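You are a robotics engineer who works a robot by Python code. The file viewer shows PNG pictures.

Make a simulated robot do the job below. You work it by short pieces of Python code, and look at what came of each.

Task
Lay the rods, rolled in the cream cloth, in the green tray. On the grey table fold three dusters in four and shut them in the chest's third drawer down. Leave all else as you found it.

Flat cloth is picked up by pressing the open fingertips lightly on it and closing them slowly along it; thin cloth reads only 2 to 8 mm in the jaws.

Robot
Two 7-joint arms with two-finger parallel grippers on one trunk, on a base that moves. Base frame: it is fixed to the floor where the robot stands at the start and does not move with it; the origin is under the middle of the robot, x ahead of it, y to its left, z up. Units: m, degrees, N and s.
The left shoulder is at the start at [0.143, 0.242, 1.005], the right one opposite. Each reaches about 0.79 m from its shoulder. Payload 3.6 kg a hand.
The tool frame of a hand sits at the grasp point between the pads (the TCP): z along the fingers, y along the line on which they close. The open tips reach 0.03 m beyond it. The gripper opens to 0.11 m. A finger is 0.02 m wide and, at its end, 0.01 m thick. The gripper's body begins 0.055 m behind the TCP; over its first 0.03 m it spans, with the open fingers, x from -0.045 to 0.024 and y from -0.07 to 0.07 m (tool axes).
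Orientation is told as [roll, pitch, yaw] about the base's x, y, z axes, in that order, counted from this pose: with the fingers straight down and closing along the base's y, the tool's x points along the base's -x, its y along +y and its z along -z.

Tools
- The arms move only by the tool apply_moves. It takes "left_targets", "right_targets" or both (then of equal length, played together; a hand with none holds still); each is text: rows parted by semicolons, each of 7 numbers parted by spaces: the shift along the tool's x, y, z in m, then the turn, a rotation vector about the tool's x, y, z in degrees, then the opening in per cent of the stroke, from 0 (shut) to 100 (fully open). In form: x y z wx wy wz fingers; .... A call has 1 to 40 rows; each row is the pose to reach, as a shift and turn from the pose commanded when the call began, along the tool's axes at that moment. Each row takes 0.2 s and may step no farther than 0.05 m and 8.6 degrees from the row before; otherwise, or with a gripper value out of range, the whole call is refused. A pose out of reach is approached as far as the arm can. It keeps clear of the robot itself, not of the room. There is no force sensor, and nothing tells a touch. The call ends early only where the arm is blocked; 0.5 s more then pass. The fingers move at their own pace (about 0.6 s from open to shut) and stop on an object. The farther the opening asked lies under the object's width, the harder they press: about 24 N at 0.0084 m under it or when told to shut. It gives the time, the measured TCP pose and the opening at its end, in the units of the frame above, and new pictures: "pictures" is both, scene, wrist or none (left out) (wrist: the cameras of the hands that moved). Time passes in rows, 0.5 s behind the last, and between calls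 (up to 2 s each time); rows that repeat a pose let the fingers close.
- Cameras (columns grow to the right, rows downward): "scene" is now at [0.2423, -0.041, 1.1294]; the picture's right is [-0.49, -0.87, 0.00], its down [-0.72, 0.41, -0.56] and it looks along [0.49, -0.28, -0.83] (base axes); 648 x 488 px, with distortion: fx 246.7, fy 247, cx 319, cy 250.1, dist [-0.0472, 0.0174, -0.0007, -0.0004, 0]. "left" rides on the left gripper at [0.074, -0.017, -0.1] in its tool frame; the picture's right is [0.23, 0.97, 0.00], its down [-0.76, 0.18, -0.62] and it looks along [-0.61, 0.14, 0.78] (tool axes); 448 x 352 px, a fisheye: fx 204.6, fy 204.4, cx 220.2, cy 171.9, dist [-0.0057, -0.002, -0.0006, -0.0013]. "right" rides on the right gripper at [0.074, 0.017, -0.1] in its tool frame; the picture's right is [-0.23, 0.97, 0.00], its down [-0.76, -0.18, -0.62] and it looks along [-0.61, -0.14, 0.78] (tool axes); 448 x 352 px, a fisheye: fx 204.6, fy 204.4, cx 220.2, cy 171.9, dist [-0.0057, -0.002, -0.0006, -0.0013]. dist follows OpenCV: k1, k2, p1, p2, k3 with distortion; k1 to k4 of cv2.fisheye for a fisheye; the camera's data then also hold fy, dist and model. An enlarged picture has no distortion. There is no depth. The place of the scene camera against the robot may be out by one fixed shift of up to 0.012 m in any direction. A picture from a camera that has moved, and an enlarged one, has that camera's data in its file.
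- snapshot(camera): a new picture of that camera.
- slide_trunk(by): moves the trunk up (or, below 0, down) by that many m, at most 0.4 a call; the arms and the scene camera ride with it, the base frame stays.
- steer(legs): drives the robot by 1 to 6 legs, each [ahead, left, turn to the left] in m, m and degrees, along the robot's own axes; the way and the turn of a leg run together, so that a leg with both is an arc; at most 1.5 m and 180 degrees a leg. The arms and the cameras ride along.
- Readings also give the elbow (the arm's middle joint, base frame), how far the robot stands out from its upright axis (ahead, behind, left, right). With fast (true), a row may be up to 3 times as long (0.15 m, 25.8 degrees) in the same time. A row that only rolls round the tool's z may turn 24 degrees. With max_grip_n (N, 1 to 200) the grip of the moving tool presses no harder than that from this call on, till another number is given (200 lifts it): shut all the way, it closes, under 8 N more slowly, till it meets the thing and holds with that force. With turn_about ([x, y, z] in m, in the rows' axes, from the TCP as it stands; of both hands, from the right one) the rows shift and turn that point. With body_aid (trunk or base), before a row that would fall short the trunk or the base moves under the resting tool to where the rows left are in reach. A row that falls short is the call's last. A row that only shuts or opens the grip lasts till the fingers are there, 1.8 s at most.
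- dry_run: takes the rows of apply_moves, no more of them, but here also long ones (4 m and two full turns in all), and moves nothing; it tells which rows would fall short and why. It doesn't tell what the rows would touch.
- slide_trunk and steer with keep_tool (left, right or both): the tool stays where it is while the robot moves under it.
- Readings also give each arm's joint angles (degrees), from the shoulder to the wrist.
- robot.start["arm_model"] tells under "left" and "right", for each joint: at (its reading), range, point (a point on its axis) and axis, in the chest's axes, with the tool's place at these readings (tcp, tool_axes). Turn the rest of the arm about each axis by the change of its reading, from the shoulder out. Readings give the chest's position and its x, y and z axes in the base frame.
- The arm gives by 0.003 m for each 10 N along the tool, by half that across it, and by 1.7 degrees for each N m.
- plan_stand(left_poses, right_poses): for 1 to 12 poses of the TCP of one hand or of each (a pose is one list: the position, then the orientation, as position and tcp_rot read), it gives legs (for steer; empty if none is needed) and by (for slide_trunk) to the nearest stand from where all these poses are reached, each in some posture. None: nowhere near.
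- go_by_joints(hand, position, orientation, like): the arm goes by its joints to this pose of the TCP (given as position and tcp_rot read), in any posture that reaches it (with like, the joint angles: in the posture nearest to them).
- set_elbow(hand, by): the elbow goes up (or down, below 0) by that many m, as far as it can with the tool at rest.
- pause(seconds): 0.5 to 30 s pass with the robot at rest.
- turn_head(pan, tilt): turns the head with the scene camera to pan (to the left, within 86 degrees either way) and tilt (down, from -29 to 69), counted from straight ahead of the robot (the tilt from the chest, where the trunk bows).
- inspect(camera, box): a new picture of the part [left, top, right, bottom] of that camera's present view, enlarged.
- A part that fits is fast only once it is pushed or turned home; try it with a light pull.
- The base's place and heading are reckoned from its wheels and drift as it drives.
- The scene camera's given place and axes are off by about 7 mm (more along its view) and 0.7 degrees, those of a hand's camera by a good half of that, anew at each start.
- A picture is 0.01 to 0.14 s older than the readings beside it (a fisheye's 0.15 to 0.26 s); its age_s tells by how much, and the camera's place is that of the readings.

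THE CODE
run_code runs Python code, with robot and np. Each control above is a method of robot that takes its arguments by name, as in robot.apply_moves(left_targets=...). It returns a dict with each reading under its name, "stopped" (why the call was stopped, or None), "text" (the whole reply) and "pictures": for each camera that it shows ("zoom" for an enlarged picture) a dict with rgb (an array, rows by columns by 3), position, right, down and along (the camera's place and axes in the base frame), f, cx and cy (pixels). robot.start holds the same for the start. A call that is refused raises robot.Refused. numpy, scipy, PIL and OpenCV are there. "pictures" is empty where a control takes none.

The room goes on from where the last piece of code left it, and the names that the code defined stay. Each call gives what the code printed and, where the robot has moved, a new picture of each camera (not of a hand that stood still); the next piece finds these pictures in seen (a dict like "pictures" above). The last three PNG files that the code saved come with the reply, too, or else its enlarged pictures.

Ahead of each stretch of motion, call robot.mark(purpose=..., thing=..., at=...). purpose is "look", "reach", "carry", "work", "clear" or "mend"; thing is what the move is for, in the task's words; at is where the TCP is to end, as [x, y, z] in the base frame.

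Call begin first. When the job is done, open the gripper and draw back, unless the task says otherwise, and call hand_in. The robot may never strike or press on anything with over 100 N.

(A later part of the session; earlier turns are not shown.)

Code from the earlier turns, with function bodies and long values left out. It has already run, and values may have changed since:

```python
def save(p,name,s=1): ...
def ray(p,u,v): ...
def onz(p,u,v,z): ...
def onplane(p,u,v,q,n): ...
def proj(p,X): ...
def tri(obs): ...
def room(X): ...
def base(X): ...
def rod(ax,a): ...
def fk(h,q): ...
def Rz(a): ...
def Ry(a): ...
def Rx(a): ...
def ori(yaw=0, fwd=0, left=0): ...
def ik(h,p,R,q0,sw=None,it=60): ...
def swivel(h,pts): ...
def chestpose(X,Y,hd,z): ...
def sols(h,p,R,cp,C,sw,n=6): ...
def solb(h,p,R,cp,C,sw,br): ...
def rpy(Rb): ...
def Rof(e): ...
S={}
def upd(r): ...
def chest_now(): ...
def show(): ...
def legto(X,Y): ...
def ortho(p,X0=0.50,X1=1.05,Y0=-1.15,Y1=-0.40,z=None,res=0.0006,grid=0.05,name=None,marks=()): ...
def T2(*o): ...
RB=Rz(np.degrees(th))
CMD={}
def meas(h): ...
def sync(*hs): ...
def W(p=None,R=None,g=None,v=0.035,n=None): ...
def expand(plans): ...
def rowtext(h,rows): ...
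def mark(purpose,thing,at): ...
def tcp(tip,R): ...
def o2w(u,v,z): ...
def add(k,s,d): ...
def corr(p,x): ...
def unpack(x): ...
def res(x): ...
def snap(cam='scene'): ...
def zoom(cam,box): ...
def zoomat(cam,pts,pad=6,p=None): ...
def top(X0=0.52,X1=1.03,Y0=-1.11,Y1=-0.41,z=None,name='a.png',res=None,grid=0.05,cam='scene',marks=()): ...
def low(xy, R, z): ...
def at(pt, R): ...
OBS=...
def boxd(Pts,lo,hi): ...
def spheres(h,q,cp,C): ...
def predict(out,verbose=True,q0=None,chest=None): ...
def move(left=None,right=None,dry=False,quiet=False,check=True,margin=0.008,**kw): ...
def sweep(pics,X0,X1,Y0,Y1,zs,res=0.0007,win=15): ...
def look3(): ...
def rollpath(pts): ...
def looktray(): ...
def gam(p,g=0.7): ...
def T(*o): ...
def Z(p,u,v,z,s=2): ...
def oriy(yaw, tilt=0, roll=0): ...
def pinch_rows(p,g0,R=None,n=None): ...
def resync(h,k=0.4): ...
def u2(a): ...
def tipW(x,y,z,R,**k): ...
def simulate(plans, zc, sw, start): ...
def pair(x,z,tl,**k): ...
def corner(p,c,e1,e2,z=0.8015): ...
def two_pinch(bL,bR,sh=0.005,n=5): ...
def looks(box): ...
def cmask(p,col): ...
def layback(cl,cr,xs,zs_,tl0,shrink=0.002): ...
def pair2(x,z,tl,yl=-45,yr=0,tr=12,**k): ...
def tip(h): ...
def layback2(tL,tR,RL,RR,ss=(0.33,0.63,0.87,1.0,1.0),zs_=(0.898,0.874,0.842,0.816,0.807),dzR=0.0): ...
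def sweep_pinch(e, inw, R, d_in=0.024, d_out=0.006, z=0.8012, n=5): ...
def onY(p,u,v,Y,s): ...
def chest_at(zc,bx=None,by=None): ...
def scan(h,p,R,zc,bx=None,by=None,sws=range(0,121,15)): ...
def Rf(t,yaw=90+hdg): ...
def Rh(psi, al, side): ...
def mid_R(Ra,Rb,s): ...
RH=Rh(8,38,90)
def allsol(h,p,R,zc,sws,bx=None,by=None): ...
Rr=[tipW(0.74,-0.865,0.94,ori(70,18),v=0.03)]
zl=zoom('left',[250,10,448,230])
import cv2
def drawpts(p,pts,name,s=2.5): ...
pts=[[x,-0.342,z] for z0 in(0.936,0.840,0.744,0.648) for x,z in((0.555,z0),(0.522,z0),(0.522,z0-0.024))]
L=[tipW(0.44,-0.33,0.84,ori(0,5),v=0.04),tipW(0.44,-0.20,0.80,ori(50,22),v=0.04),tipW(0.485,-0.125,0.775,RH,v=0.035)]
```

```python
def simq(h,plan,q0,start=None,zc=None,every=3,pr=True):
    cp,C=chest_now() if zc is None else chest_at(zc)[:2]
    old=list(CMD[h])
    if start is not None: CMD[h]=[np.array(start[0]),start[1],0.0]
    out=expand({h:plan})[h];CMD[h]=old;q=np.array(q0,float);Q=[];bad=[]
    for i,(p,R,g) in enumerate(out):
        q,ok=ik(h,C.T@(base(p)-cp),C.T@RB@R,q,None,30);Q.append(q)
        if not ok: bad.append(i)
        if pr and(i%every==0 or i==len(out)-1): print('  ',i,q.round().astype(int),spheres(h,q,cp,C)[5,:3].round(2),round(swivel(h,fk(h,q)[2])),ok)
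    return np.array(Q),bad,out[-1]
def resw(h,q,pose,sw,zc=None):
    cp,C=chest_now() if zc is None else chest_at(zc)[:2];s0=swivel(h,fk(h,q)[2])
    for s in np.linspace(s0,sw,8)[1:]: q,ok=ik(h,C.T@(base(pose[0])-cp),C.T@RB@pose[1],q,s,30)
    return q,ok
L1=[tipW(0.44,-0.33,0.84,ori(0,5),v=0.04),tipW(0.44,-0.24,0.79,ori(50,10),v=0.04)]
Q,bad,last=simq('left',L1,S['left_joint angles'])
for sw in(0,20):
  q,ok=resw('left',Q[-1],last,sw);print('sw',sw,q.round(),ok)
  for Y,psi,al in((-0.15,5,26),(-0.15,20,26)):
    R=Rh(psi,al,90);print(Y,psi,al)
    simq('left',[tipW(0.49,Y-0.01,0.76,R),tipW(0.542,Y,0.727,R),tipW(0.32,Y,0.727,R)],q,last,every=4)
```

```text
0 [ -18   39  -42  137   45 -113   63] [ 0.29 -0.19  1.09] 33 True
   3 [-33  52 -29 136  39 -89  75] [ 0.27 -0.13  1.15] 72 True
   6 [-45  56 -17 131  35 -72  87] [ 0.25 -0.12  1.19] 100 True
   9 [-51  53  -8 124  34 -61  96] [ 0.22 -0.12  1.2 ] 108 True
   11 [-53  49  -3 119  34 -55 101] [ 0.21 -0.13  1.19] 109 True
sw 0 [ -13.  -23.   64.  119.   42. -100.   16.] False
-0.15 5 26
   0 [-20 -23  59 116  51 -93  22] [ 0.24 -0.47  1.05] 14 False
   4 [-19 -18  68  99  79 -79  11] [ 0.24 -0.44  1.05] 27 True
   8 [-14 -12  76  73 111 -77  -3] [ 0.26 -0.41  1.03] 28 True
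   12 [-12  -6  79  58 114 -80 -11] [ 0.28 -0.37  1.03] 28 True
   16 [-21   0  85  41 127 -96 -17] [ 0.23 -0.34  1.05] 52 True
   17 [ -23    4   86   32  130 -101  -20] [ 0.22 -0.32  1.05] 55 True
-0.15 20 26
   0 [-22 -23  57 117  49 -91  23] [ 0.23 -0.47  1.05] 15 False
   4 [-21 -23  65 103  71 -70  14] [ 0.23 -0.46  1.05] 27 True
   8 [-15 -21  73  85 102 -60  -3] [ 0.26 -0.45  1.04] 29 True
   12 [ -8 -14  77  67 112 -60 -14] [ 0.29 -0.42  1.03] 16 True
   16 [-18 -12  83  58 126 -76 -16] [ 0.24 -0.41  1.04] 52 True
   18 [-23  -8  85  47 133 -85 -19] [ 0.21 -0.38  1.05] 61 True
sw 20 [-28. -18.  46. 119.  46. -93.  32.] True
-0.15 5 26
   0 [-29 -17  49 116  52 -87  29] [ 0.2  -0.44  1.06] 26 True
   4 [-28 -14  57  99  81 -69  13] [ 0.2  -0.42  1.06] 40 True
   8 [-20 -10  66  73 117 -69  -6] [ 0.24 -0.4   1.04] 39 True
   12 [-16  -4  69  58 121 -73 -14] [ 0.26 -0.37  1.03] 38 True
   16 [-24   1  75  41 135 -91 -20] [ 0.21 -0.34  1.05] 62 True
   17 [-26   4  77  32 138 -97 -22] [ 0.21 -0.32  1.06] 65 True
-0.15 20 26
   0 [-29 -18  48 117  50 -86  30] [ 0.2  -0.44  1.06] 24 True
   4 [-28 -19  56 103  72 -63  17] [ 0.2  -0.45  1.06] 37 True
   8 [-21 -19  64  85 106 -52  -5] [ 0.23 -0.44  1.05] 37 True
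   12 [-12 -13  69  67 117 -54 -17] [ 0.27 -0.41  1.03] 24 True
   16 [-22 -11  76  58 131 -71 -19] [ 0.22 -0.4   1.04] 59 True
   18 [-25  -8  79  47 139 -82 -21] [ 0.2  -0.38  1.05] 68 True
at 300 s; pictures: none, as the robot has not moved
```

```python
RH=Rh(4,25,90)
L=[tipW(0.44,-0.33,0.83,ori(0,5),v=0.04),tipW(0.44,-0.22,0.77,ori(50,28),v=0.04),tipW(0.485,-0.155,0.752,RH,v=0.035,g=0.058)]
move(left=L+[tipW(0.542,-0.15,0.724,RH),tipW(0.31,-0.15,0.724,RH)],dry=True)
mark('reach','third drawer',tcp([0.542,-0.15,0.724],RH))
move(left=L)
pl=snap('left');drawpts(pl,[[x,y,z] for y in(-0.342,-0.25,-0.15,-0.05) for z0 in(0.840,0.744,0.648) for x,z in((0.555,z0),(0.522,z0),(0.522,z0-0.024))],'l.png')
```

```text
pred left 28 rows bad [27] elbow [ 0.15 -0.27  1.06] [ 0.29 -0.12  1.2 ] q [-59, 20, -42, 11, -17, -112, 63] [-18, 56, 7, 136, 45, 99, 98]
  tight {('left', 'handles'): (0.023, 'hand', 20)}
  every row is in reach
  tight {('left', 'handles'): (0.028, 'hand', 1)}
left at [ 0.4577 -0.1587  0.7662] err mm [-0.2 -1.8  1.5] rot [-0.1  0.1  0.2] gap 0.0576 elb [ 0.17 -0.23  1.11] q [-42, 24, 4, 69, 6, 44, 93] chest z 1.3323
at 305 s; pictures: scene, left, l.png
```

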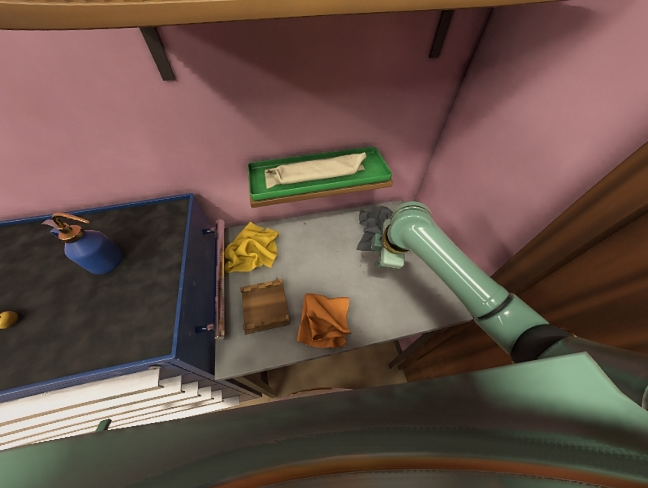

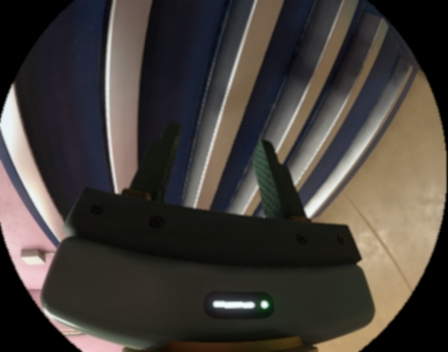

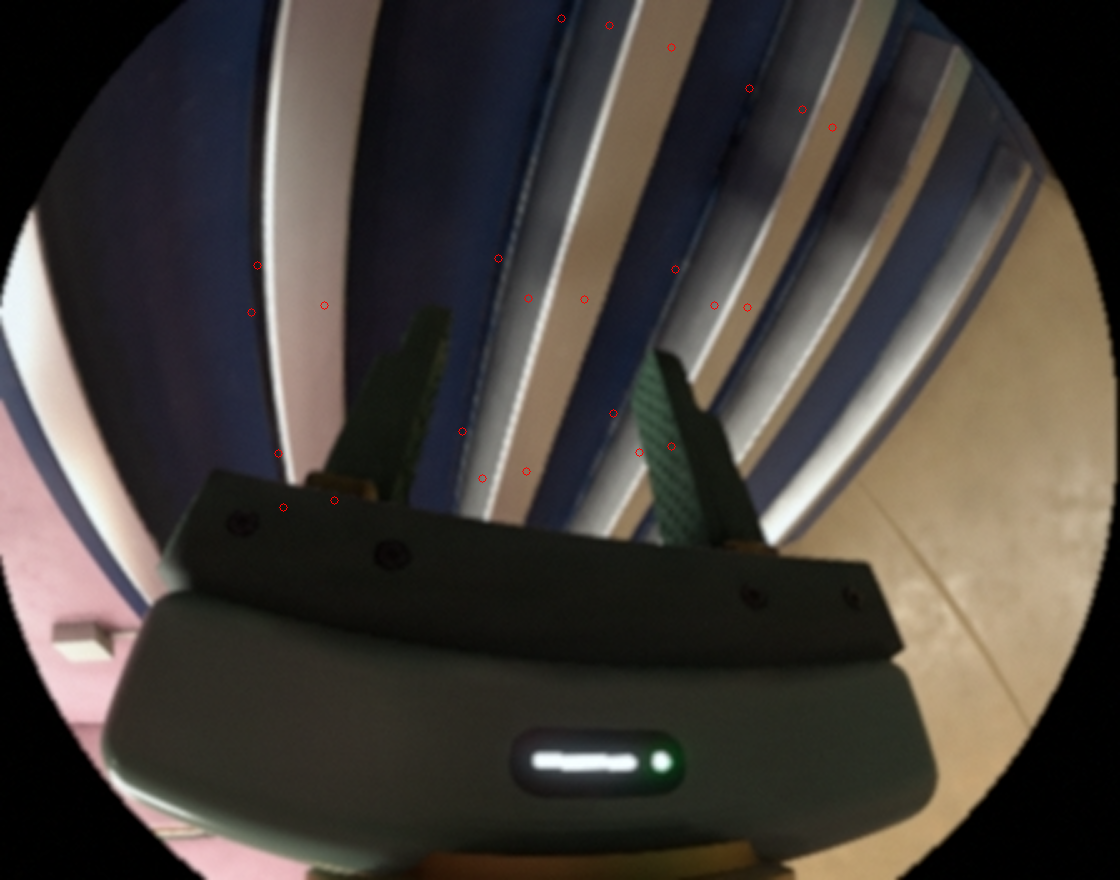

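```python
def rayXZ(p,u,v,s=2.5):
    o,d=ray(p,(u+.5)/s-.5,(v+.5)/s-.5);o=room(o);d=room(d);return o,d
def fitline(obs):
    A=[];b=[]
    for p,u,v,k in obs:
        o,d=rayXZ(p,u,v);n=np.array([-d[2],d[0]]);n/=np.linalg.norm(n)
        A.append(n);b.append(n@[o[0],o[2]-k*0.0958])
    A=np.array(A);b=np.array(b);x=np.linalg.lstsq(A,b,rcond=None)[0];return x.round(4),((A@x-b)*1000).round(1)
print('top front',fitline([(pl,270,200,1),(pl,275,380,1),(pl,572,220,0),(pl,545,310,0),(pl,775,210,-1),(pl,722,305,-1),(zl,757,471,1),(zl,897,570,2),(zl,1000,357,1),(zl,698,429,0)]))
print('lower',fitline([(pl,350,200,1),(pl,347,380,1),(pl,630,230,0),(pl,603,305,0),(pl,800,222,-1),(pl,752,310,-1),(zl,738,455,1),(zl,850,536,2)]))
print('root',fitline([(pl,524,220,0),(pl,714,205,-1),(zl,757,508,1),(zl,875,614,2)]))
print(room(pl['position']))
```

```text
top front (array([0.5214, 0.7366]), array([-0.5, -1.9,  0.6,  0.6,  1.5, -1.6, -1.7,  1.8,  5.2, -4.9]))
lower (array([0.5216, 0.7125]), array([-1.2,  0.2,  1.4,  1.5,  0.1, -1.5, -0.6, -0.2]))
root (array([0.5569, 0.735 ]), array([-0.7,  0.5, -0.4,  0.6]))
[ 0.3776 -0.2373  0.8252]
at 305 s; pictures: none, as the robot has not moved
```

```python
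RH=Rh(3,24,90);YH=-0.17
c=np.array([0.541,YH,0.7225])
L=[W(tcp(c-0.03*RH[:,2],RH),RH,g=0.047,v=0.02),W(tcp(c,RH),v=0.012),W(g=0.0,n=3),W(n=1)]
move(left=L,margin=-0.01)
mark('work','third drawer',tcp(c-[0.22,0,0],RH))
move(left=[W(tcp(c-[0.022,0,0],RH),v=0.008)],margin=-0.01)
pl=snap('left');save(pl['rgb'],'l.png',2)
```

```text
tight {('left', 'handles'): (0.026, 'hand', 8)}
left at [ 0.5088 -0.1702  0.7369] err mm [-4.8  1.2  2.2] rot [ 0.1 -0.3  0.1] gap 0.0336 elb [ 0.22 -0.24  1.07] q [-30, 24, 0, 59, 4, 44, 92] chest z 1.3306
left at [ 0.4967 -0.1716  0.7376] err mm [ 5.1 -0.1  2.9] rot [ 0.3 -1.4  0.2] gap 0.0328 elb [ 0.22 -0.24  1.08] q [-31, 23, 0, 57, 3, 49, 91] chest z 1.331
at 308 s; pictures: scene, left, l.png
```

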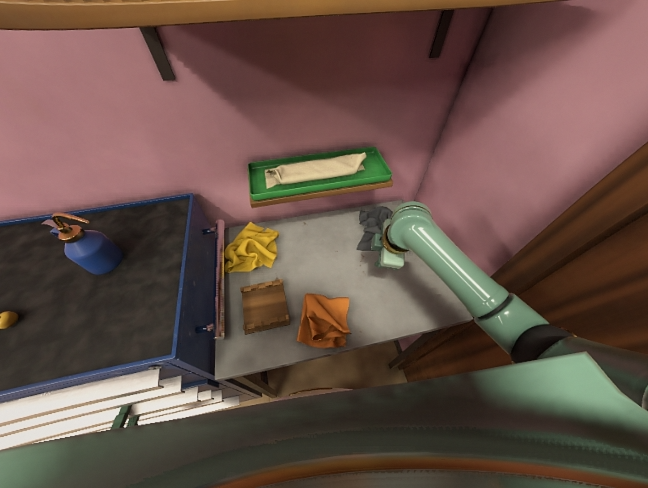

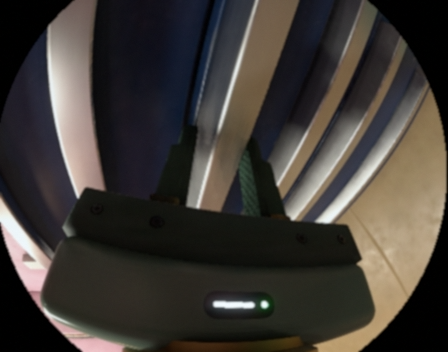

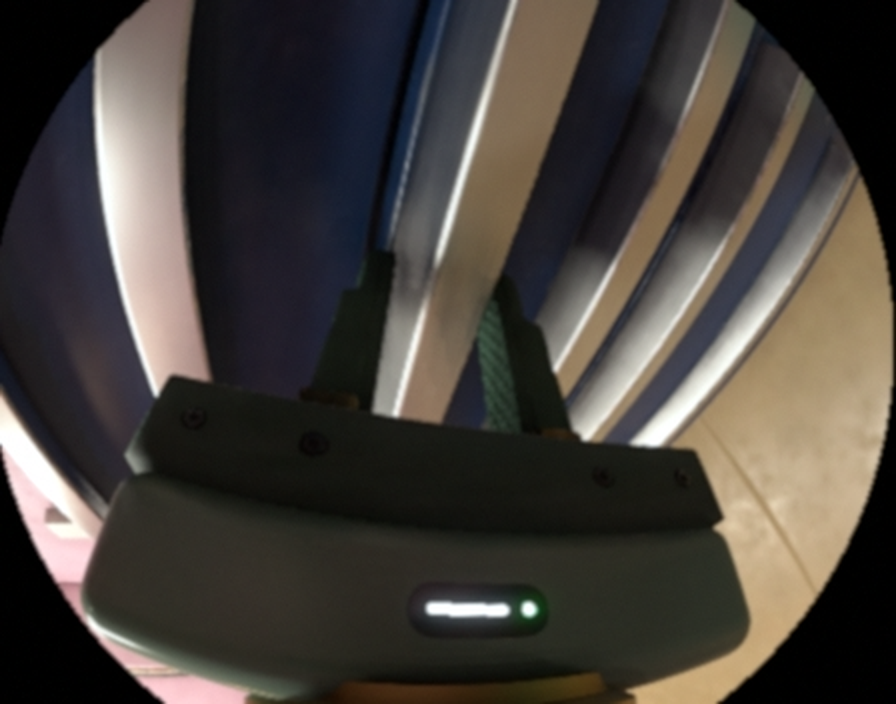

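```python
move(left=[W(tcp(c-[0.06,0,-0.001],RH),v=0.014)],margin=-0.01)
e=meas('left')[0]-CMD['left'][0]
if S['left_finger_gap']>0.028 and abs(e[0])<0.009:
    move(left=[W(tcp(c-[0.225,0,-0.001],RH),v=0.025)],margin=-0.01)
pl=snap('left');save(pl['rgb'],'l.png',2)
```

```text
left at [ 0.4566 -0.1716  0.7374] err mm [ 2.9 -0.1  1.7] rot [ 0.4 -1.5  0.2] gap 0.0328 elb [ 0.21 -0.25  1.08] q [-34, 21, 1, 55, -1, 54, 90] chest z 1.3311
left at [ 0.2903 -0.1733  0.7384] err mm [ 1.7 -1.8  2.7] rot [ 0.4 -0.9 -0. ] gap 0.0327 elb [ 0.2  -0.27  1.08] q [-35, 18, -5, 25, -12, 93, 78] chest z 1.3315
at 311 s; pictures: scene, left, l.png
```

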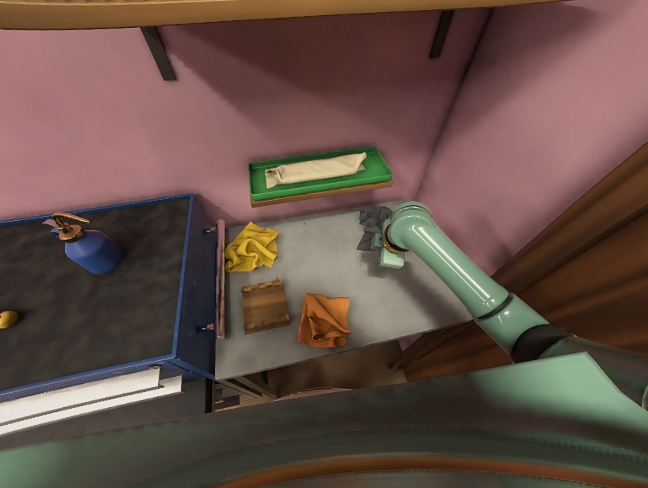

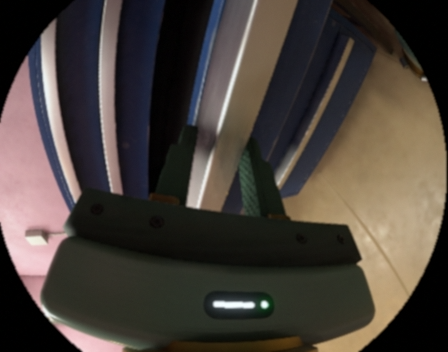

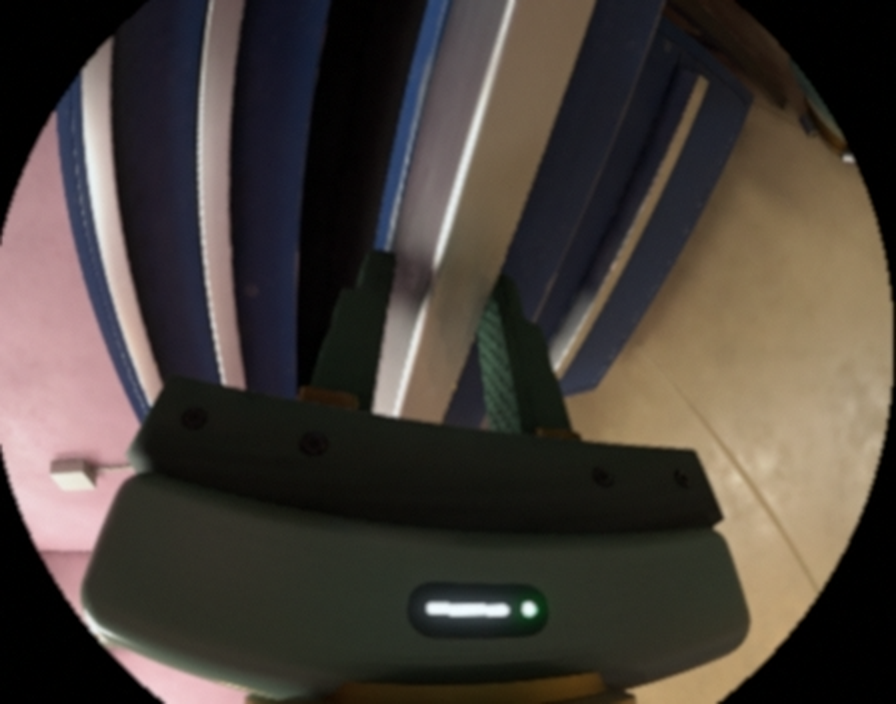

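```python
OBS['dfront']=([0.302,-0.365,0.648],[0.355,0.27,0.744]);OBS['dright']=([0.34,-0.365,0.648],[0.56,-0.345,0.738])
t=tip('left')
L=[W(g=0.052,n=2),W(tcp(t-0.036*RH[:,2]+[0,0,0.002],RH),v=0.02),tipW(0.285,-0.18,0.79,Rh(0,34,90),v=0.03),tipW(0.38,-0.21,0.815,ori(65,25),v=0.04),tipW(0.43,-0.25,0.82,ori(25,8),v=0.04)]
Q,bad,last=simq('left',L+[tipW(0.445,-0.35,0.83,ori(-10,4),v=0.04),tipW(0.475,-0.46,0.86,ori(-45,5),v=0.04),tipW(0.60,-0.60,0.88,ori(-80,5)),tipW(0.675,-0.69,0.83,ori(-107,0))],S['left_joint angles'])
move(left=L,dry=True)
```

```text
0 [-34  19  -5  23 -12  92  79] [ 0.2  -0.27  1.08] 153 True
   3 [-39  19  -5  25 -13  96  77] [ 0.18 -0.27  1.09] 158 True
   6 [-66  23   7  84   2  42  89] [ 0.1  -0.23  1.2 ] 149 False
   9 [-66  30  12 113   3  -6 105] [ 0.12 -0.2   1.21] 120 False
   12 [-66  30  14 122  35 -38  73] [ 0.12 -0.2   1.21] 110 False
   15 [-61  38   9 126  39 -59  71] [ 0.15 -0.17  1.2 ] 103 True
   18 [-52  43  -4 130  39 -74  68] [ 0.19 -0.15  1.17] 89 True
   21 [-39  42 -19 133  40 -90  61] [ 0.22 -0.16  1.13] 62 True
   24 [ -26   36  -32  135   41 -108   53] [ 0.25 -0.2   1.09] 30 True
   27 [ -13   25  -42  132   47 -125   44] [ 0.3  -0.26  1.04] 15 True
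   30 [   2   12  -46  119   56 -136   35] [ 0.37 -0.33  1.02] 13 True
   33 [  18    4  -52  100   60 -131   18] [ 0.45 -0.38  1.03] 20 True
   36 [  35   -7  -59   66   58 -109  -13] [ 0.52 -0.45  1.08] 30 True
 pred left 17 rows bad [6, 7, 8, 9, 10, 11, 12, 13] elbow [ 0.1  -0.27  1.08] [ 0.2  -0.16  1.21] q [-66, 19, -5, 23, -13, -66, 70] [-34, 41, 14, 127, 41, 96, 105]
  every row is in reach
at 311 s; pictures: scene
```

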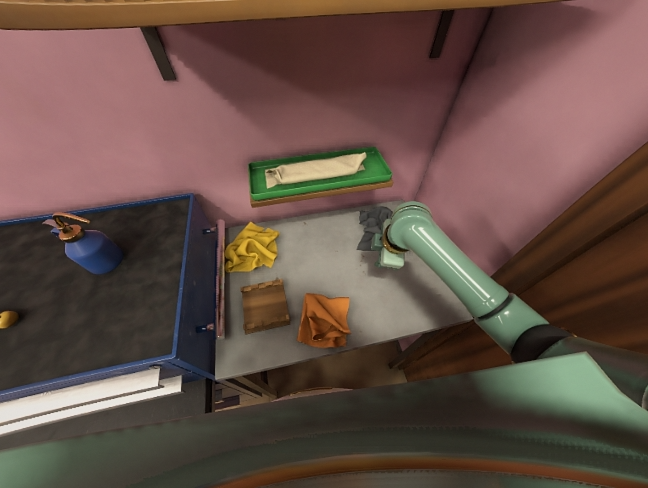

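```python
mark('clear','third drawer',L[-1]['p'])
move(left=L)
pl=snap('left');save(pl['rgb'],'l.png',2.5)
ortho(pl,0.30,0.62,-0.42,0.32,0.657,0.0007,0.05,'o.png')
```

```text
left at [ 0.4257 -0.2512  0.8508] err mm [-0.1 -1.2  1.1] rot [ 0.  -0.   0.1] gap 0.0519 elb [ 0.4  -0.07  1.26] q [43, 82, -124, 127, 164, 52, -69] chest z 1.3293
at 317 s; pictures: scene, left, l.png, o.png
```

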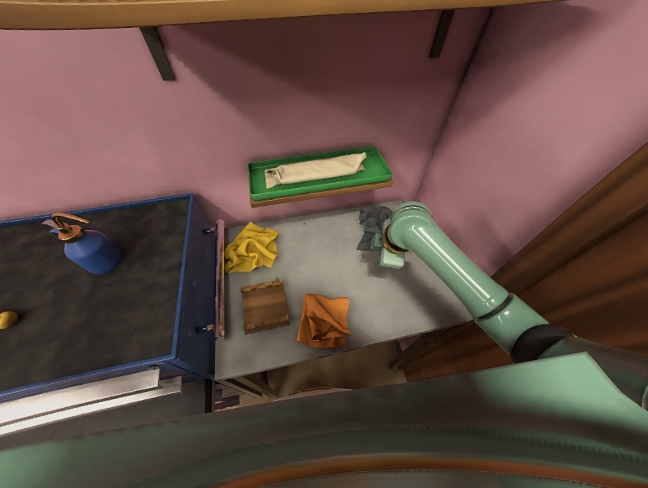

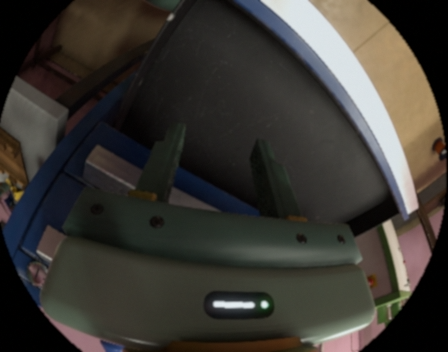

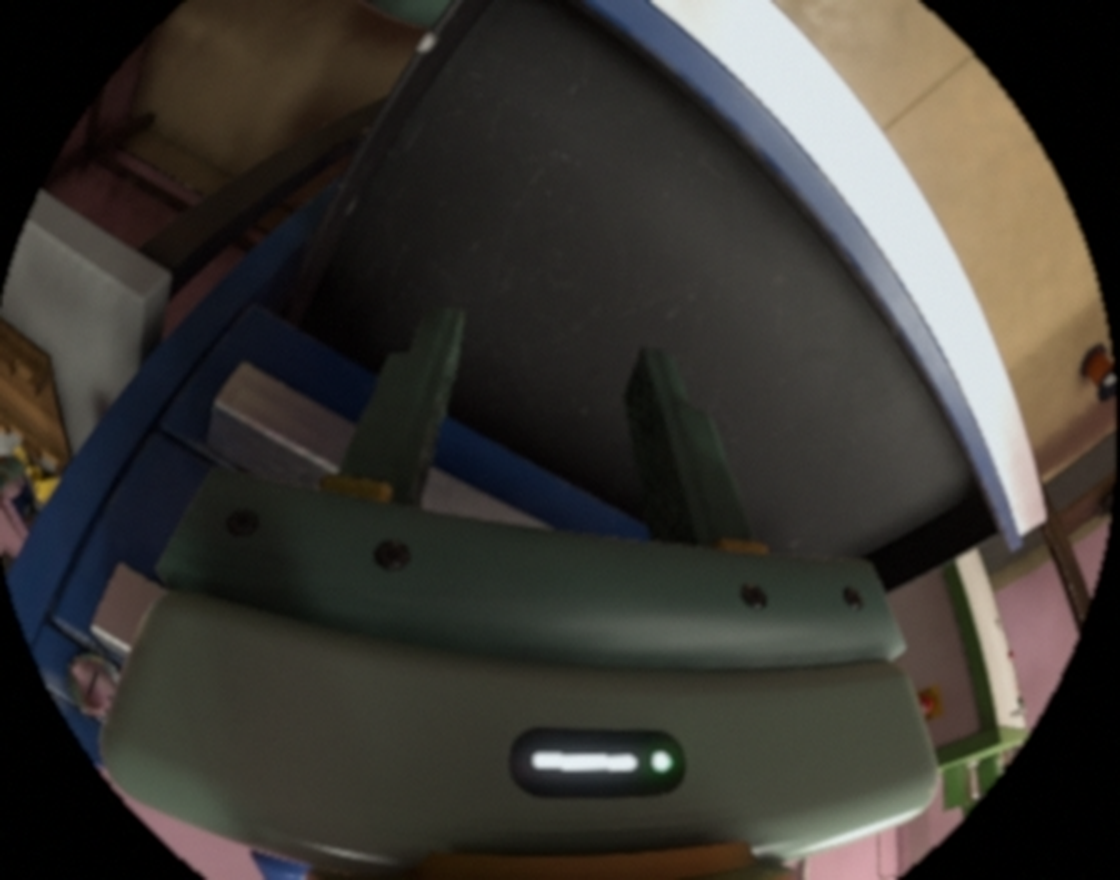

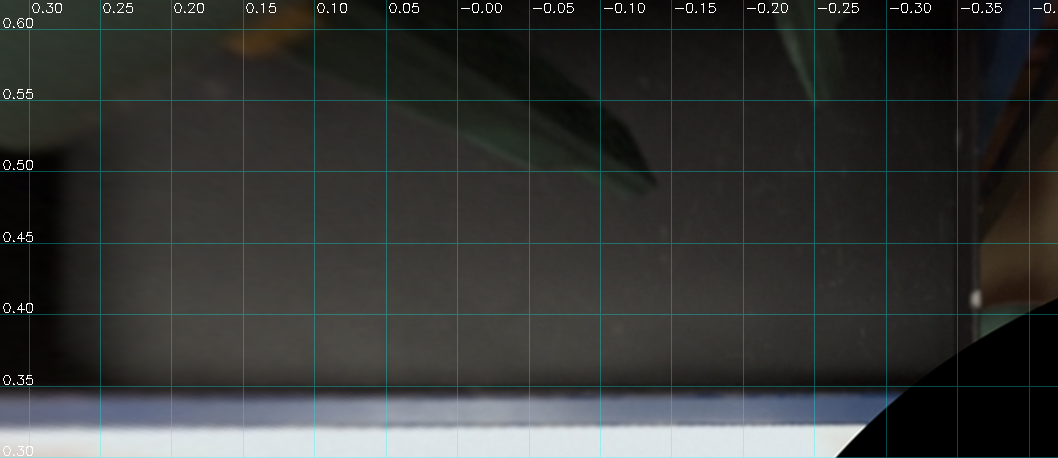

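```python
def jsim(h,q1,n=20,pr=True):
    cp,C=chest_now();q0=np.array(S[h+'_joint angles']);worst={};x,y,hd=S['robot x, y, heading'];b=room([x,y,0]);mt=1
    for s in np.linspace(0,1,n+1):
        q=q0+s*(np.array(q1)-q0);A=spheres(h,q,cp,C);t,Rt,_,_=fk(h,q);tp=room(cp+C@(t+0.03*Rt[:,2]))
        A=np.vstack([A,[*tp,0.02,3]])
        for nm,(lo,hi) in OBS.items(): worst[nm]=min(worst.get(nm,1),(boxd(A[:,:3],lo,hi)-A[:,3]).min())
        mt=min(mt,(np.linalg.norm(A[3:,:2]-b[:2],axis=1)-A[3:,3]).min())
        if pr and round(s*n)%4==0: print('   ',round(s,2),tp.round(3),A[5,:3].round(2))
    print('  clear',{k:round(float(v),3) for k,v in worst.items() if v<0.06},'torso',round(mt,3))
cp,C=chest_now()
for t,R,sw in[([0.43,-0.27,0.83],ori(10,5),90),([0.44,-0.35,0.84],ori(-15,5),70),([0.46,-0.44,0.86],ori(-40,5),60),([0.46,-0.44,0.86],ori(-40,5),85),([0.56,-0.56,0.88],ori(-70,5),70),([0.56,-0.56,0.88],ori(-70,5),90)]:
    q,ok=ik('left',C.T@(base(tcp(t,R))-cp),C.T@RB@R,[10,45,-70,130,45,-100,75],sw,80);print(t,sw,ok,q.round());jsim('left',q)
```

```text
[0.43, -0.27, 0.83] 90 True [-55.  40.   4. 131.  44. -76.  60.]
    0.0 [ 0.432 -0.25   0.819] [ 0.4  -0.07  1.26]
    0.2 [ 0.494 -0.434  0.864] [ 0.4  -0.09  1.22]
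    0.4 [ 0.479 -0.544  0.937] [ 0.38 -0.1   1.17]
    0.6 [ 0.455 -0.562  0.943] [ 0.32 -0.12  1.14]
    0.8 [ 0.455 -0.482  0.875] [ 0.25 -0.14  1.14]
    1.0 [ 0.43 -0.27  0.83] [ 0.18 -0.16  1.18]
  clear {'chest': 0.043, 'handles': 0.021, 'table': 0.048} torso 0.148
[0.44, -0.35, 0.84] 70 True [-38.  48. -23. 136.  38. -89.  63.]
    0.0 [ 0.432 -0.25   0.819] [ 0.4  -0.07  1.26]
    0.2 [ 0.474 -0.432  0.869] [ 0.4  -0.08  1.23]
    0.4 [ 0.427 -0.538  0.938] [ 0.39 -0.1   1.19]
    0.6 [ 0.376 -0.556  0.94 ] [ 0.35 -0.11  1.16]
    0.8 [ 0.388 -0.501  0.877] [ 0.3  -0.13  1.14]
    1.0 [ 0.44 -0.35  0.84] [ 0.24 -0.14  1.15]
  clear {'chest': 0.056, 'handles': 0.032} torso 0.081
[0.46, -0.44, 0.86] 60 True [  18.   51.  -84.  137.   49. -106.   82.]
    0.0 [ 0.432 -0.25   0.819] [ 0.4  -0.07  1.26]
    0.2 [ 0.46  -0.429  0.87 ] [ 0.42 -0.08  1.24]
    0.4 [ 0.383 -0.523  0.937] [ 0.43 -0.1   1.21]
    0.6 [ 0.308 -0.515  0.936] [ 0.43 -0.11  1.18]
    0.8 [ 0.333 -0.472  0.878] [ 0.43 -0.13  1.15]
    1.0 [ 0.46 -0.44  0.86] [ 0.42 -0.15  1.12]
  clear {'chest': 0.043, 'handles': 0.037} torso 0.076
[0.46, -0.44, 0.86] 85 True [  52.   46. -120.  137.   49.  -96.  101.]
    0.0 [ 0.432 -0.25   0.819] [ 0.4  -0.07  1.26]
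    0.2 [ 0.459 -0.425  0.866] [ 0.43 -0.08  1.24]
    0.4 [ 0.381 -0.516  0.93 ] [ 0.45 -0.1   1.21]
    0.6 [ 0.302 -0.498  0.932] [ 0.48 -0.12  1.19]
    0.8 [ 0.327 -0.445  0.878] [ 0.5  -0.15  1.18]
    1.0 [ 0.46 -0.44  0.86] [ 0.53 -0.18  1.16]
  clear {'chest': 0.043, 'handles': 0.037} torso 0.086
[0.56, -0.56, 0.88] 70 True [  51.   27.  -96.  120.   74. -108.   64.]
    0.0 [ 0.432 -0.25   0.819] [ 0.4  -0.07  1.26]
    0.2 [ 0.491 -0.442  0.859] [ 0.44 -0.09  1.22]
    0.4 [ 0.438 -0.554  0.922] [ 0.48 -0.13  1.19]
    0.6 [ 0.381 -0.565  0.923] [ 0.51 -0.17  1.16]
    0.8 [ 0.422 -0.545  0.878] [ 0.55 -0.22  1.14]
    1.0 [ 0.56 -0.56  0.88] [ 0.57 -0.27  1.13]
  clear {'chest': 0.019, 'handles': 0.011, 'table': 0.045} torso 0.08
[0.56, -0.56, 0.88] 90 True [  68.   22. -115.  120.   74.  -91.   70.]
    0.0 [ 0.432 -0.25   0.819] [ 0.4  -0.07  1.26]
    0.2 [ 0.497 -0.437  0.855] [ 0.45 -0.1   1.22]
    0.4 [ 0.453 -0.553  0.915] [ 0.5  -0.13  1.2 ]
    0.6 [ 0.396 -0.568  0.921] [ 0.55 -0.18  1.18]
    0.8 [ 0.43  -0.543  0.88 ] [ 0.59 -0.24  1.18]
    1.0 [ 0.56 -0.56  0.88] [ 0.62 -0.3   1.19]
  clear {'chest': 0.018, 'handles': 0.007, 'table': 0.041} torso 0.092
at 317 s; pictures: none, as the robot has not moved
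```

```python
cp,C=chest_now()
def pose_of(h,q):
    t,Rt,_,_=fk(h,q);return room(cp+C@t),RB.T@C@Rt
q0=np.array(S['left_joint angles']);print(swivel('left',fk('left',q0)[2]))
cands=[]
for q in([43,75,-120,127,10,-25,90],[30,65,-100,127,25,-30,80],[20,60,-85,125,30,-35,70],[35,60,-105,125,30,-35,75]):
    p,R=pose_of('left',q);print(q,p.round(3),R[:,2].round(2),R[:,0].round(2));jsim('left',q)
    simq('left',[tipW(0.46,-0.45,0.86,ori(-40,5),v=0.04),tipW(0.60,-0.60,0.88,ori(-80,5)),tipW(0.675,-0.69,0.83,ori(-107,0))],q,(p,R),every=6)
```

```text
157.95508559671416
[43, 75, -120, 127, 10, -25, 90] [ 0.435 -0.375  0.863] [ 0.05 -0.47 -0.88] [-0.95  0.25 -0.19]
    0.0 [ 0.432 -0.25   0.819] [ 0.4  -0.07  1.26]
    0.2 [ 0.489 -0.337  0.848] [ 0.4  -0.07  1.26]
    0.4 [ 0.476 -0.411  0.884] [ 0.41 -0.08  1.25]
    0.6 [ 0.428 -0.439  0.891] [ 0.41 -0.08  1.25]
    0.8 [ 0.403 -0.421  0.865] [ 0.42 -0.08  1.24]
    1.0 [ 0.437 -0.389  0.837] [ 0.42 -0.08  1.24]
  clear {'chest': 0.039, 'handles': 0.011} torso 0.195
   0 [  47   71 -122  131   18  -40   89] [ 0.44 -0.09  1.23] 132 True
   6 [  59   34 -116  130   63  -97   89] [ 0.58 -0.24  1.16] 84 True
   12 [  66    8 -107   91   84  -84   27] [ 0.62 -0.37  1.18] 88 True
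   14 [  63   -3 -104   67   89  -81   -2] [ 0.61 -0.43  1.17] 86 True
[30, 65, -100, 127, 25, -30, 80] [ 0.46  -0.461  0.872] [ 0.04 -0.59 -0.81] [-0.94  0.24 -0.22]
    0.0 [ 0.432 -0.25   0.819] [ 0.4  -0.07  1.26]
    0.2 [ 0.494 -0.356  0.847] [ 0.41 -0.08  1.25]
    0.4 [ 0.486 -0.445  0.888] [ 0.42 -0.08  1.23]
    0.6 [ 0.444 -0.489  0.901] [ 0.42 -0.09  1.22]
    0.8 [ 0.424 -0.491  0.879] [ 0.43 -0.1   1.2 ]
    1.0 [ 0.461 -0.478  0.848] [ 0.43 -0.11  1.19]
  clear {'chest': 0.033, 'handles': 0.008, 'table': 0.053} torso 0.158
   0 [  32   64 -101  130   29  -42   81] [ 0.44 -0.11  1.18] 103 True
   6 [  42   43 -103  134   57 -105   89] [ 0.51 -0.19  1.13] 70 True
   12 [ 57  15 -96 100  79 -99  38] [ 0.6  -0.34  1.14] 74 True
   15 [ 56  -2 -93  67  82 -89  -3] [ 0.59 -0.43  1.14] 72 True
[20, 60, -85, 125, 30, -35, 70] [ 0.49  -0.488  0.871] [ 0.11 -0.6  -0.79] [-0.91  0.27 -0.33]
    0.0 [ 0.432 -0.25   0.819] [ 0.4  -0.07  1.26]
    0.2 [ 0.499 -0.365  0.847] [ 0.41 -0.08  1.24]
    0.4 [ 0.494 -0.461  0.889] [ 0.42 -0.09  1.22]
    0.6 [ 0.457 -0.51   0.903] [ 0.42 -0.1   1.2 ]
    0.8 [ 0.445 -0.518  0.878] [ 0.42 -0.11  1.18]
    1.0 [ 0.493 -0.506  0.847] [ 0.42 -0.12  1.16]
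  clear {'chest': 0.027, 'handles': 0.01, 'table': 0.045} torso 0.157
   0 [ 21  60 -86 128  33 -46  72] [ 0.42 -0.12  1.16] 87 True
   6 [  29   44  -90  134   57 -110   82] [ 0.47 -0.19  1.11] 60 True
   12 [  47   15  -86  100   76 -108   35] [ 0.57 -0.34  1.11] 62 True
   15 [ 50  -2 -84  67  77 -96  -4] [ 0.58 -0.43  1.12] 61 True
[35, 60, -105, 125, 30, -35, 75] [ 0.456 -0.473  0.858] [-0.01 -0.55 -0.84] [-0.9   0.37 -0.23]
    0.0 [ 0.432 -0.25   0.819] [ 0.4  -0.07  1.26]
    0.2 [ 0.492 -0.362  0.845] [ 0.41 -0.08  1.25]
    0.4 [ 0.479 -0.455  0.883] [ 0.43 -0.09  1.23]
    0.6 [ 0.433 -0.498  0.894] [ 0.44 -0.1   1.21]
    0.8 [ 0.413 -0.5    0.867] [ 0.45 -0.11  1.19]
    1.0 [ 0.455 -0.49   0.833] [ 0.45 -0.12  1.17]
  clear {'chest': 0.037, 'handles': 0.013, 'table': 0.051} torso 0.144
   0 [  36   59 -105  129   33  -48   78] [ 0.46 -0.13  1.17] 97 True
   6 [  47   37 -104  130   63 -104   84] [ 0.54 -0.22  1.13] 73 True
   12 [ 58  10 -97  91  80 -94  25] [ 0.6  -0.36  1.15] 76 True
   14 [ 57  -2 -95  67  83 -88  -3] [ 0.6  -0.43  1.14] 74 True
at 317 s; pictures: none, as the robot has not moved
```

```python
Rm=ori(20,0,-24)
L=[tipW(0.385,-0.345,0.845,Rm,v=0.04,g=0.04)]
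move(left=L,dry=True)
mark('reach','orange duster',[0.675,-0.69,0.83])
move(left=L)
cp,C=chest_now()
for q in([30,68,-108,128,15,-25,85],[25,62,-100,128,25,-30,80],[20,64,-98,130,20,-35,80]):
    p,R=pose_of('left',q);print(q,p.round(3),R[:,2].round(2),R[:,0].round(2));jsim('left',q)
```

```text
pred left 4 rows bad [0, 1, 2, 3] elbow [ 0.4  -0.07  1.27] [ 0.42 -0.07  1.27] q [47, 79, -147, 128, 164, 25, -68] [63, 82, -129, 130, 164, 45, -56]
  every row is in reach
left at [ 0.3867 -0.3353  0.8727] err mm [ 1.7 -2.6  0.3] rot [ 0.2 -0.2  0.3] gap 0.0398 elb [ 0.42 -0.08  1.27] q [59, 79, -145, 130, 164, 26, -55] chest z 1.3331
[30, 68, -108, 128, 15, -25, 85] [ 0.409 -0.445  0.874] [-0.02 -0.6  -0.8 ] [-0.95  0.25 -0.17]
    0.0 [ 0.387 -0.349  0.846] [ 0.42 -0.08  1.27]
    0.2 [ 0.408 -0.411  0.872] [ 0.42 -0.08  1.26]
    0.4 [ 0.392 -0.454  0.895] [ 0.43 -0.09  1.24]
    0.6 [ 0.369 -0.469  0.895] [ 0.43 -0.09  1.23]
    0.8 [ 0.369 -0.466  0.873] [ 0.43 -0.1   1.22]
    1.0 [ 0.409 -0.463  0.85 ] [ 0.42 -0.1   1.2 ]
  clear {} torso 0.143
[25, 62, -100, 128, 25, -30, 80] [ 0.414 -0.488  0.878] [-0.04 -0.63 -0.77] [-0.96  0.25 -0.15]
    0.0 [ 0.387 -0.349  0.846] [ 0.42 -0.08  1.27]
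    0.2 [ 0.408 -0.421  0.874] [ 0.43 -0.08  1.25]
    0.4 [ 0.391 -0.473  0.899] [ 0.43 -0.09  1.23]
    0.6 [ 0.367 -0.496  0.902] [ 0.44 -0.1   1.21]
    0.8 [ 0.369 -0.502  0.88 ] [ 0.43 -0.11  1.19]
    1.0 [ 0.413 -0.507  0.855] [ 0.42 -0.12  1.17]
  clear {} torso 0.115
[20, 64, -98, 130, 20, -35, 80] [ 0.398 -0.471  0.875] [-0.03 -0.58 -0.82] [-0.93  0.31 -0.19]
    0.0 [ 0.387 -0.349  0.846] [ 0.42 -0.08  1.27]
    0.2 [ 0.4   -0.424  0.877] [ 0.43 -0.08  1.25]
    0.4 [ 0.375 -0.473  0.904] [ 0.43 -0.09  1.23]
    0.6 [ 0.346 -0.49   0.904] [ 0.43 -0.1   1.21]
    0.8 [ 0.348 -0.489  0.877] [ 0.42 -0.1   1.19]
    1.0 [ 0.397 -0.489  0.851] [ 0.41 -0.11  1.18]
  clear {} torso 0.114
at 319 s; pictures: scene, left
```

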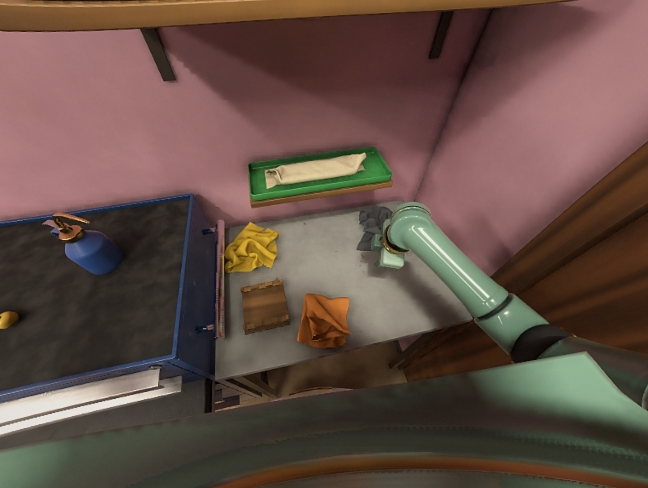

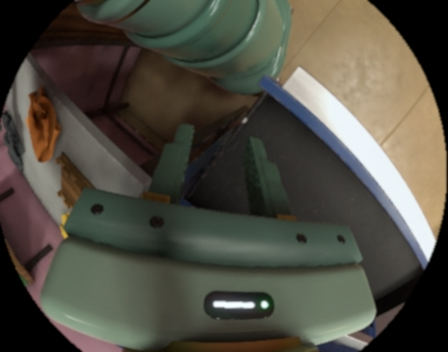

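```python
for q in([28,68,-100,126,15,-25,85],[28,68,-96,124,15,-28,85],[25,68,-92,126,18,-30,85]):
    p,R=pose_of('left',q);print(q,p.round(3),R[:,2].round(2),R[:,0].round(2));jsim('left',q,pr=False)
q=[28,68,-99,126,15,-27,85];p,R=pose_of('left',q);jsim('left',q)
r=upd(robot.go_by_joints(hand='left',position=[float(x) for x in base(p)],orientation=[float(x) for x in rpy(R)],like=[float(x) for x in q])) if False else None
print(rpy(meas('left')[1]),S['left_tcp_rot'])
```

```text
[28, 68, -100, 126, 15, -25, 85] [ 0.46  -0.443  0.873] [ 0.09 -0.59 -0.8 ] [-0.94  0.2  -0.26]
  clear {'chest': 0.051, 'handles': 0.029} torso 0.158
[28, 68, -96, 124, 15, -28, 85] [ 0.498 -0.428  0.866] [ 0.18 -0.54 -0.82] [-0.92  0.2  -0.33]
  clear {'chest': 0.022, 'handles': -0.006, 'table': 0.034} torso 0.173
[25, 68, -92, 126, 18, -30, 85] [ 0.497 -0.437  0.876] [ 0.18 -0.55 -0.82] [-0.94  0.16 -0.31]
  clear {'chest': 0.022, 'handles': -0.001, 'table': 0.042} torso 0.165
    0.0 [ 0.387 -0.349  0.846] [ 0.42 -0.08  1.27]
    0.2 [ 0.418 -0.412  0.872] [ 0.42 -0.08  1.26]
    0.4 [ 0.412 -0.455  0.894] [ 0.43 -0.09  1.24]
    0.6 [ 0.4   -0.469  0.891] [ 0.43 -0.09  1.23]
    0.8 [ 0.415 -0.465  0.866] [ 0.43 -0.1   1.21]
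    1.0 [ 0.472 -0.457  0.847] [ 0.42 -0.1   1.2 ]
  clear {'chest': 0.045, 'handles': 0.02} torso 0.16
[-22.6   7.8  18.7] [-22.6, 7.8, 3.7]
at 319 s; pictures: none, as the robot has not moved
```

```python
q=[28,68,-101,126,15,-26,85];p,R=pose_of('left',q)
r=upd(robot.go_by_joints(hand='left',position=[float(x) for x in base(p)],orientation=[float(x) for x in rpy(RB@R)],like=[float(x) for x in q]));sync('left');show()
ps=top(0.52,0.78,-0.83,-0.57,0.808,'top.png',grid=0.02)
zr=zoom('right',[310,125,440,230]);save(zr['rgb'],'r.png',2)
```

```text
t 321.8 stop None base [ 0.2955 -0.6162] -3.7 chest [ 0.3134 -0.6163  1.3296] out [0.491, 0.311, 0.588, 0.436]
  left [ 0.4523 -0.4399  0.8696] z [ 0.08 -0.58 -0.81] y [ 0.32  0.79 -0.53] gap 0.0398 elb [ 0.417 -0.1    1.197] q [26.0, 68.0, -98.0, 127.0, 17.0, -27.0, 82.0] sw 118
  right [ 0.7312 -0.8646  0.9104] z [ 0.31 -0.   -0.95] y [-0.9   0.34 -0.29] gap 0.0338 elb [ 0.413 -0.984  1.058] q [18.0, 25.0, -29.0, 101.0, 54.0, -104.0, -11.0] sw 36
top.png X=0.780-v*0.000274 Y=-0.570-u*0.000274
at 322 s; pictures: scene, left, top.png, r.png
```

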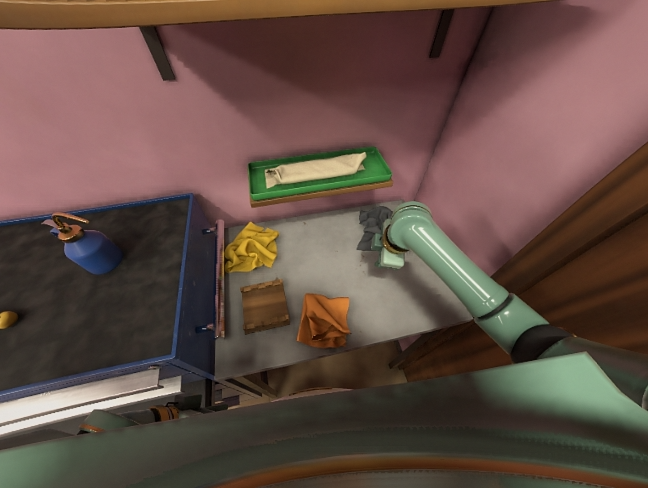

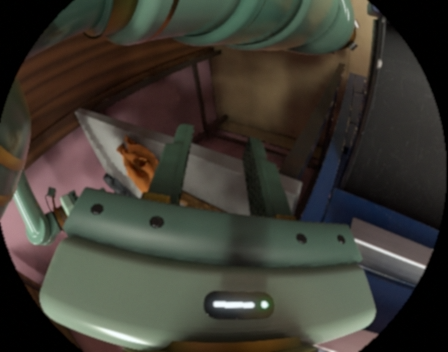

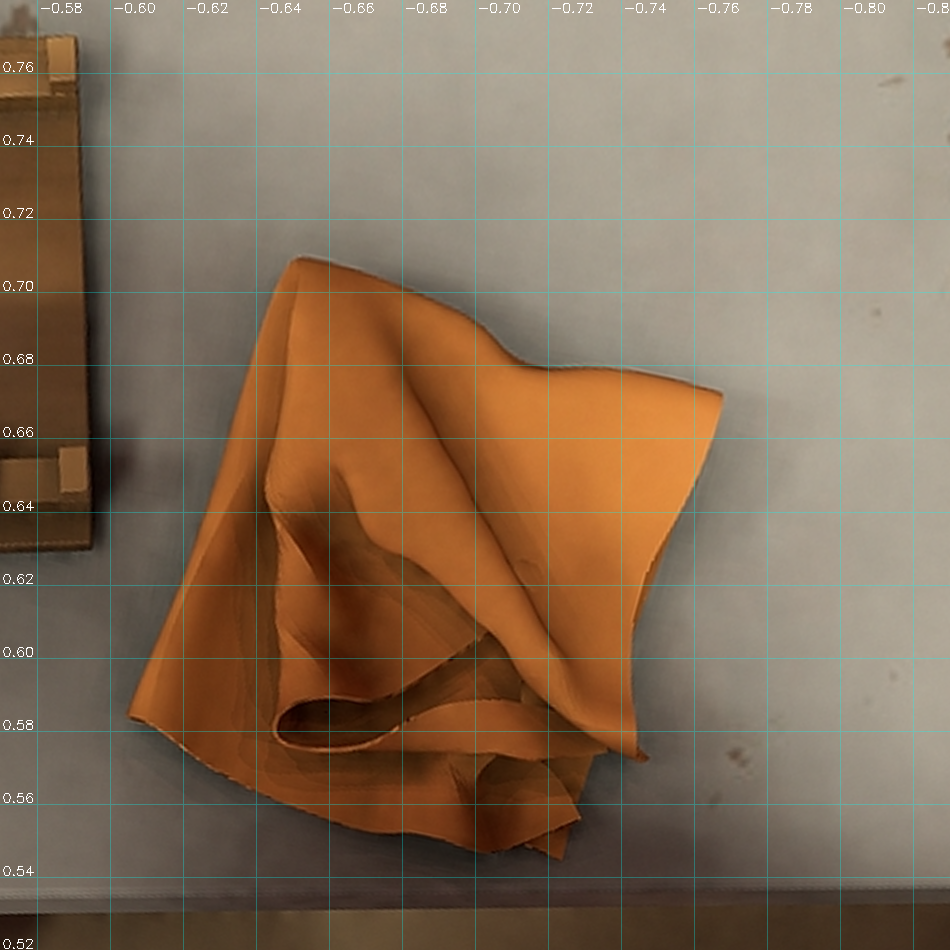

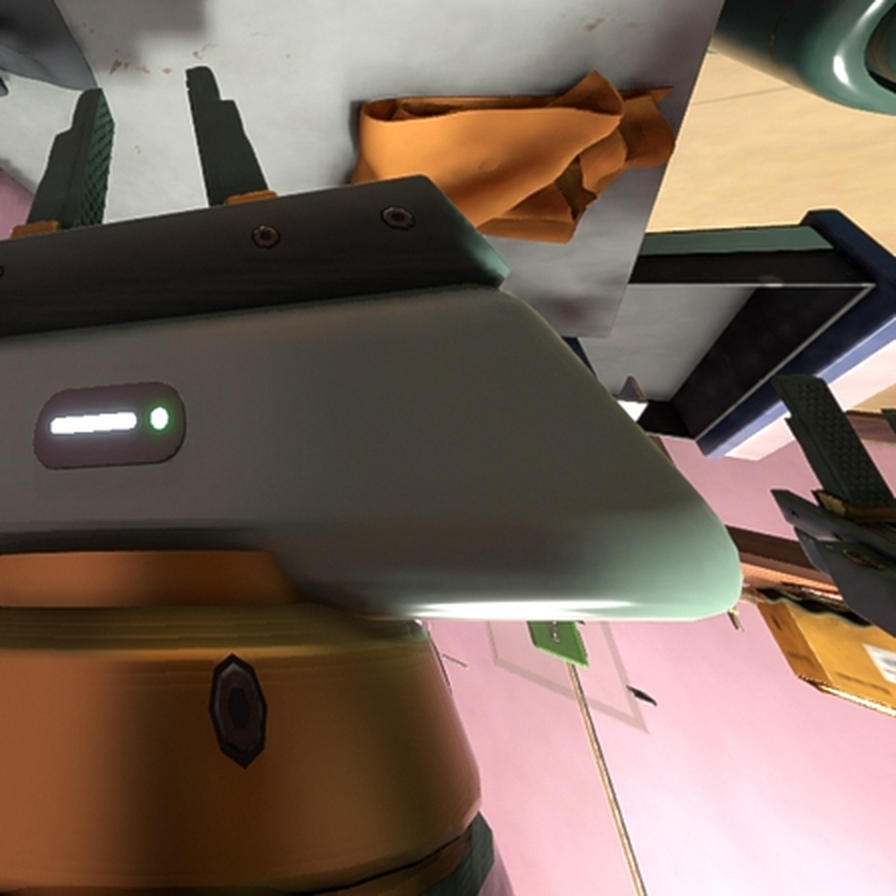

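```python
move(left=[tipW(0.47,-0.475,0.86,ori(-42,5),v=0.04,g=0.042)])
dz=1.068-S['left_elbow'][2]
r=upd(robot.set_elbow(hand='left',by=float(dz)));sync('left');show()
RP=ori(-110,0);inw=np.array([-0.94,0.342])
p0,g0,rows=sweep_pinch([0.697,-0.69],inw,RP,d_in=0.034,d_out=0.009,z=0.8024)
L=[tipW(0.60,-0.60,0.88,ori(-80,4),v=0.045),W(p0+[0,0,0.05],RP,v=0.04,g=g0),W(p0+[0,0,0.028],v=0.02)]
move(left=L,dry=True)
```

```text
tight {('left', 'handles'): (0.027, 'hand', 1)}
left at [ 0.4688 -0.4744  0.8885] err mm [ 1.4  0.6 -1.4] rot [ 0.1 -0.1  0. ] gap 0.042 elb [ 0.5  -0.19  1.13] q [38, 43, -103, 134, 55, -105, 94] chest z 1.3306
t 324.9 stop None base [ 0.2955 -0.6162] -3.7 chest [ 0.3125 -0.6148  1.3306] out [0.491, 0.311, 0.492, 0.436]
  left [ 0.4682 -0.4742  0.8885] z [ 0.09  0.   -1.  ] y [0.67 0.74 0.06] gap 0.042 elb [ 0.366 -0.198  1.075] q [1.0, 39.0, -63.0, 134.0, 50.0, -117.0, 71.0] sw 36
  right [ 0.7309 -0.8649  0.9108] z [ 0.31 -0.   -0.95] y [-0.9   0.34 -0.29] gap 0.0338 elb [ 0.41  -0.983  1.06 ] q [18.0, 25.0, -29.0, 101.0, 54.0, -103.0, -11.0] sw 36
 pred left 11 rows bad [] elbow [ 0.39 -0.44  1.05] [ 0.55 -0.22  1.1 ] q [7, -4, -68, 65, 57, -129, -13] [42, 34, -63, 130, 72, -104, 66]
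  every row is in reach
at 325 s; pictures: scene, left
```

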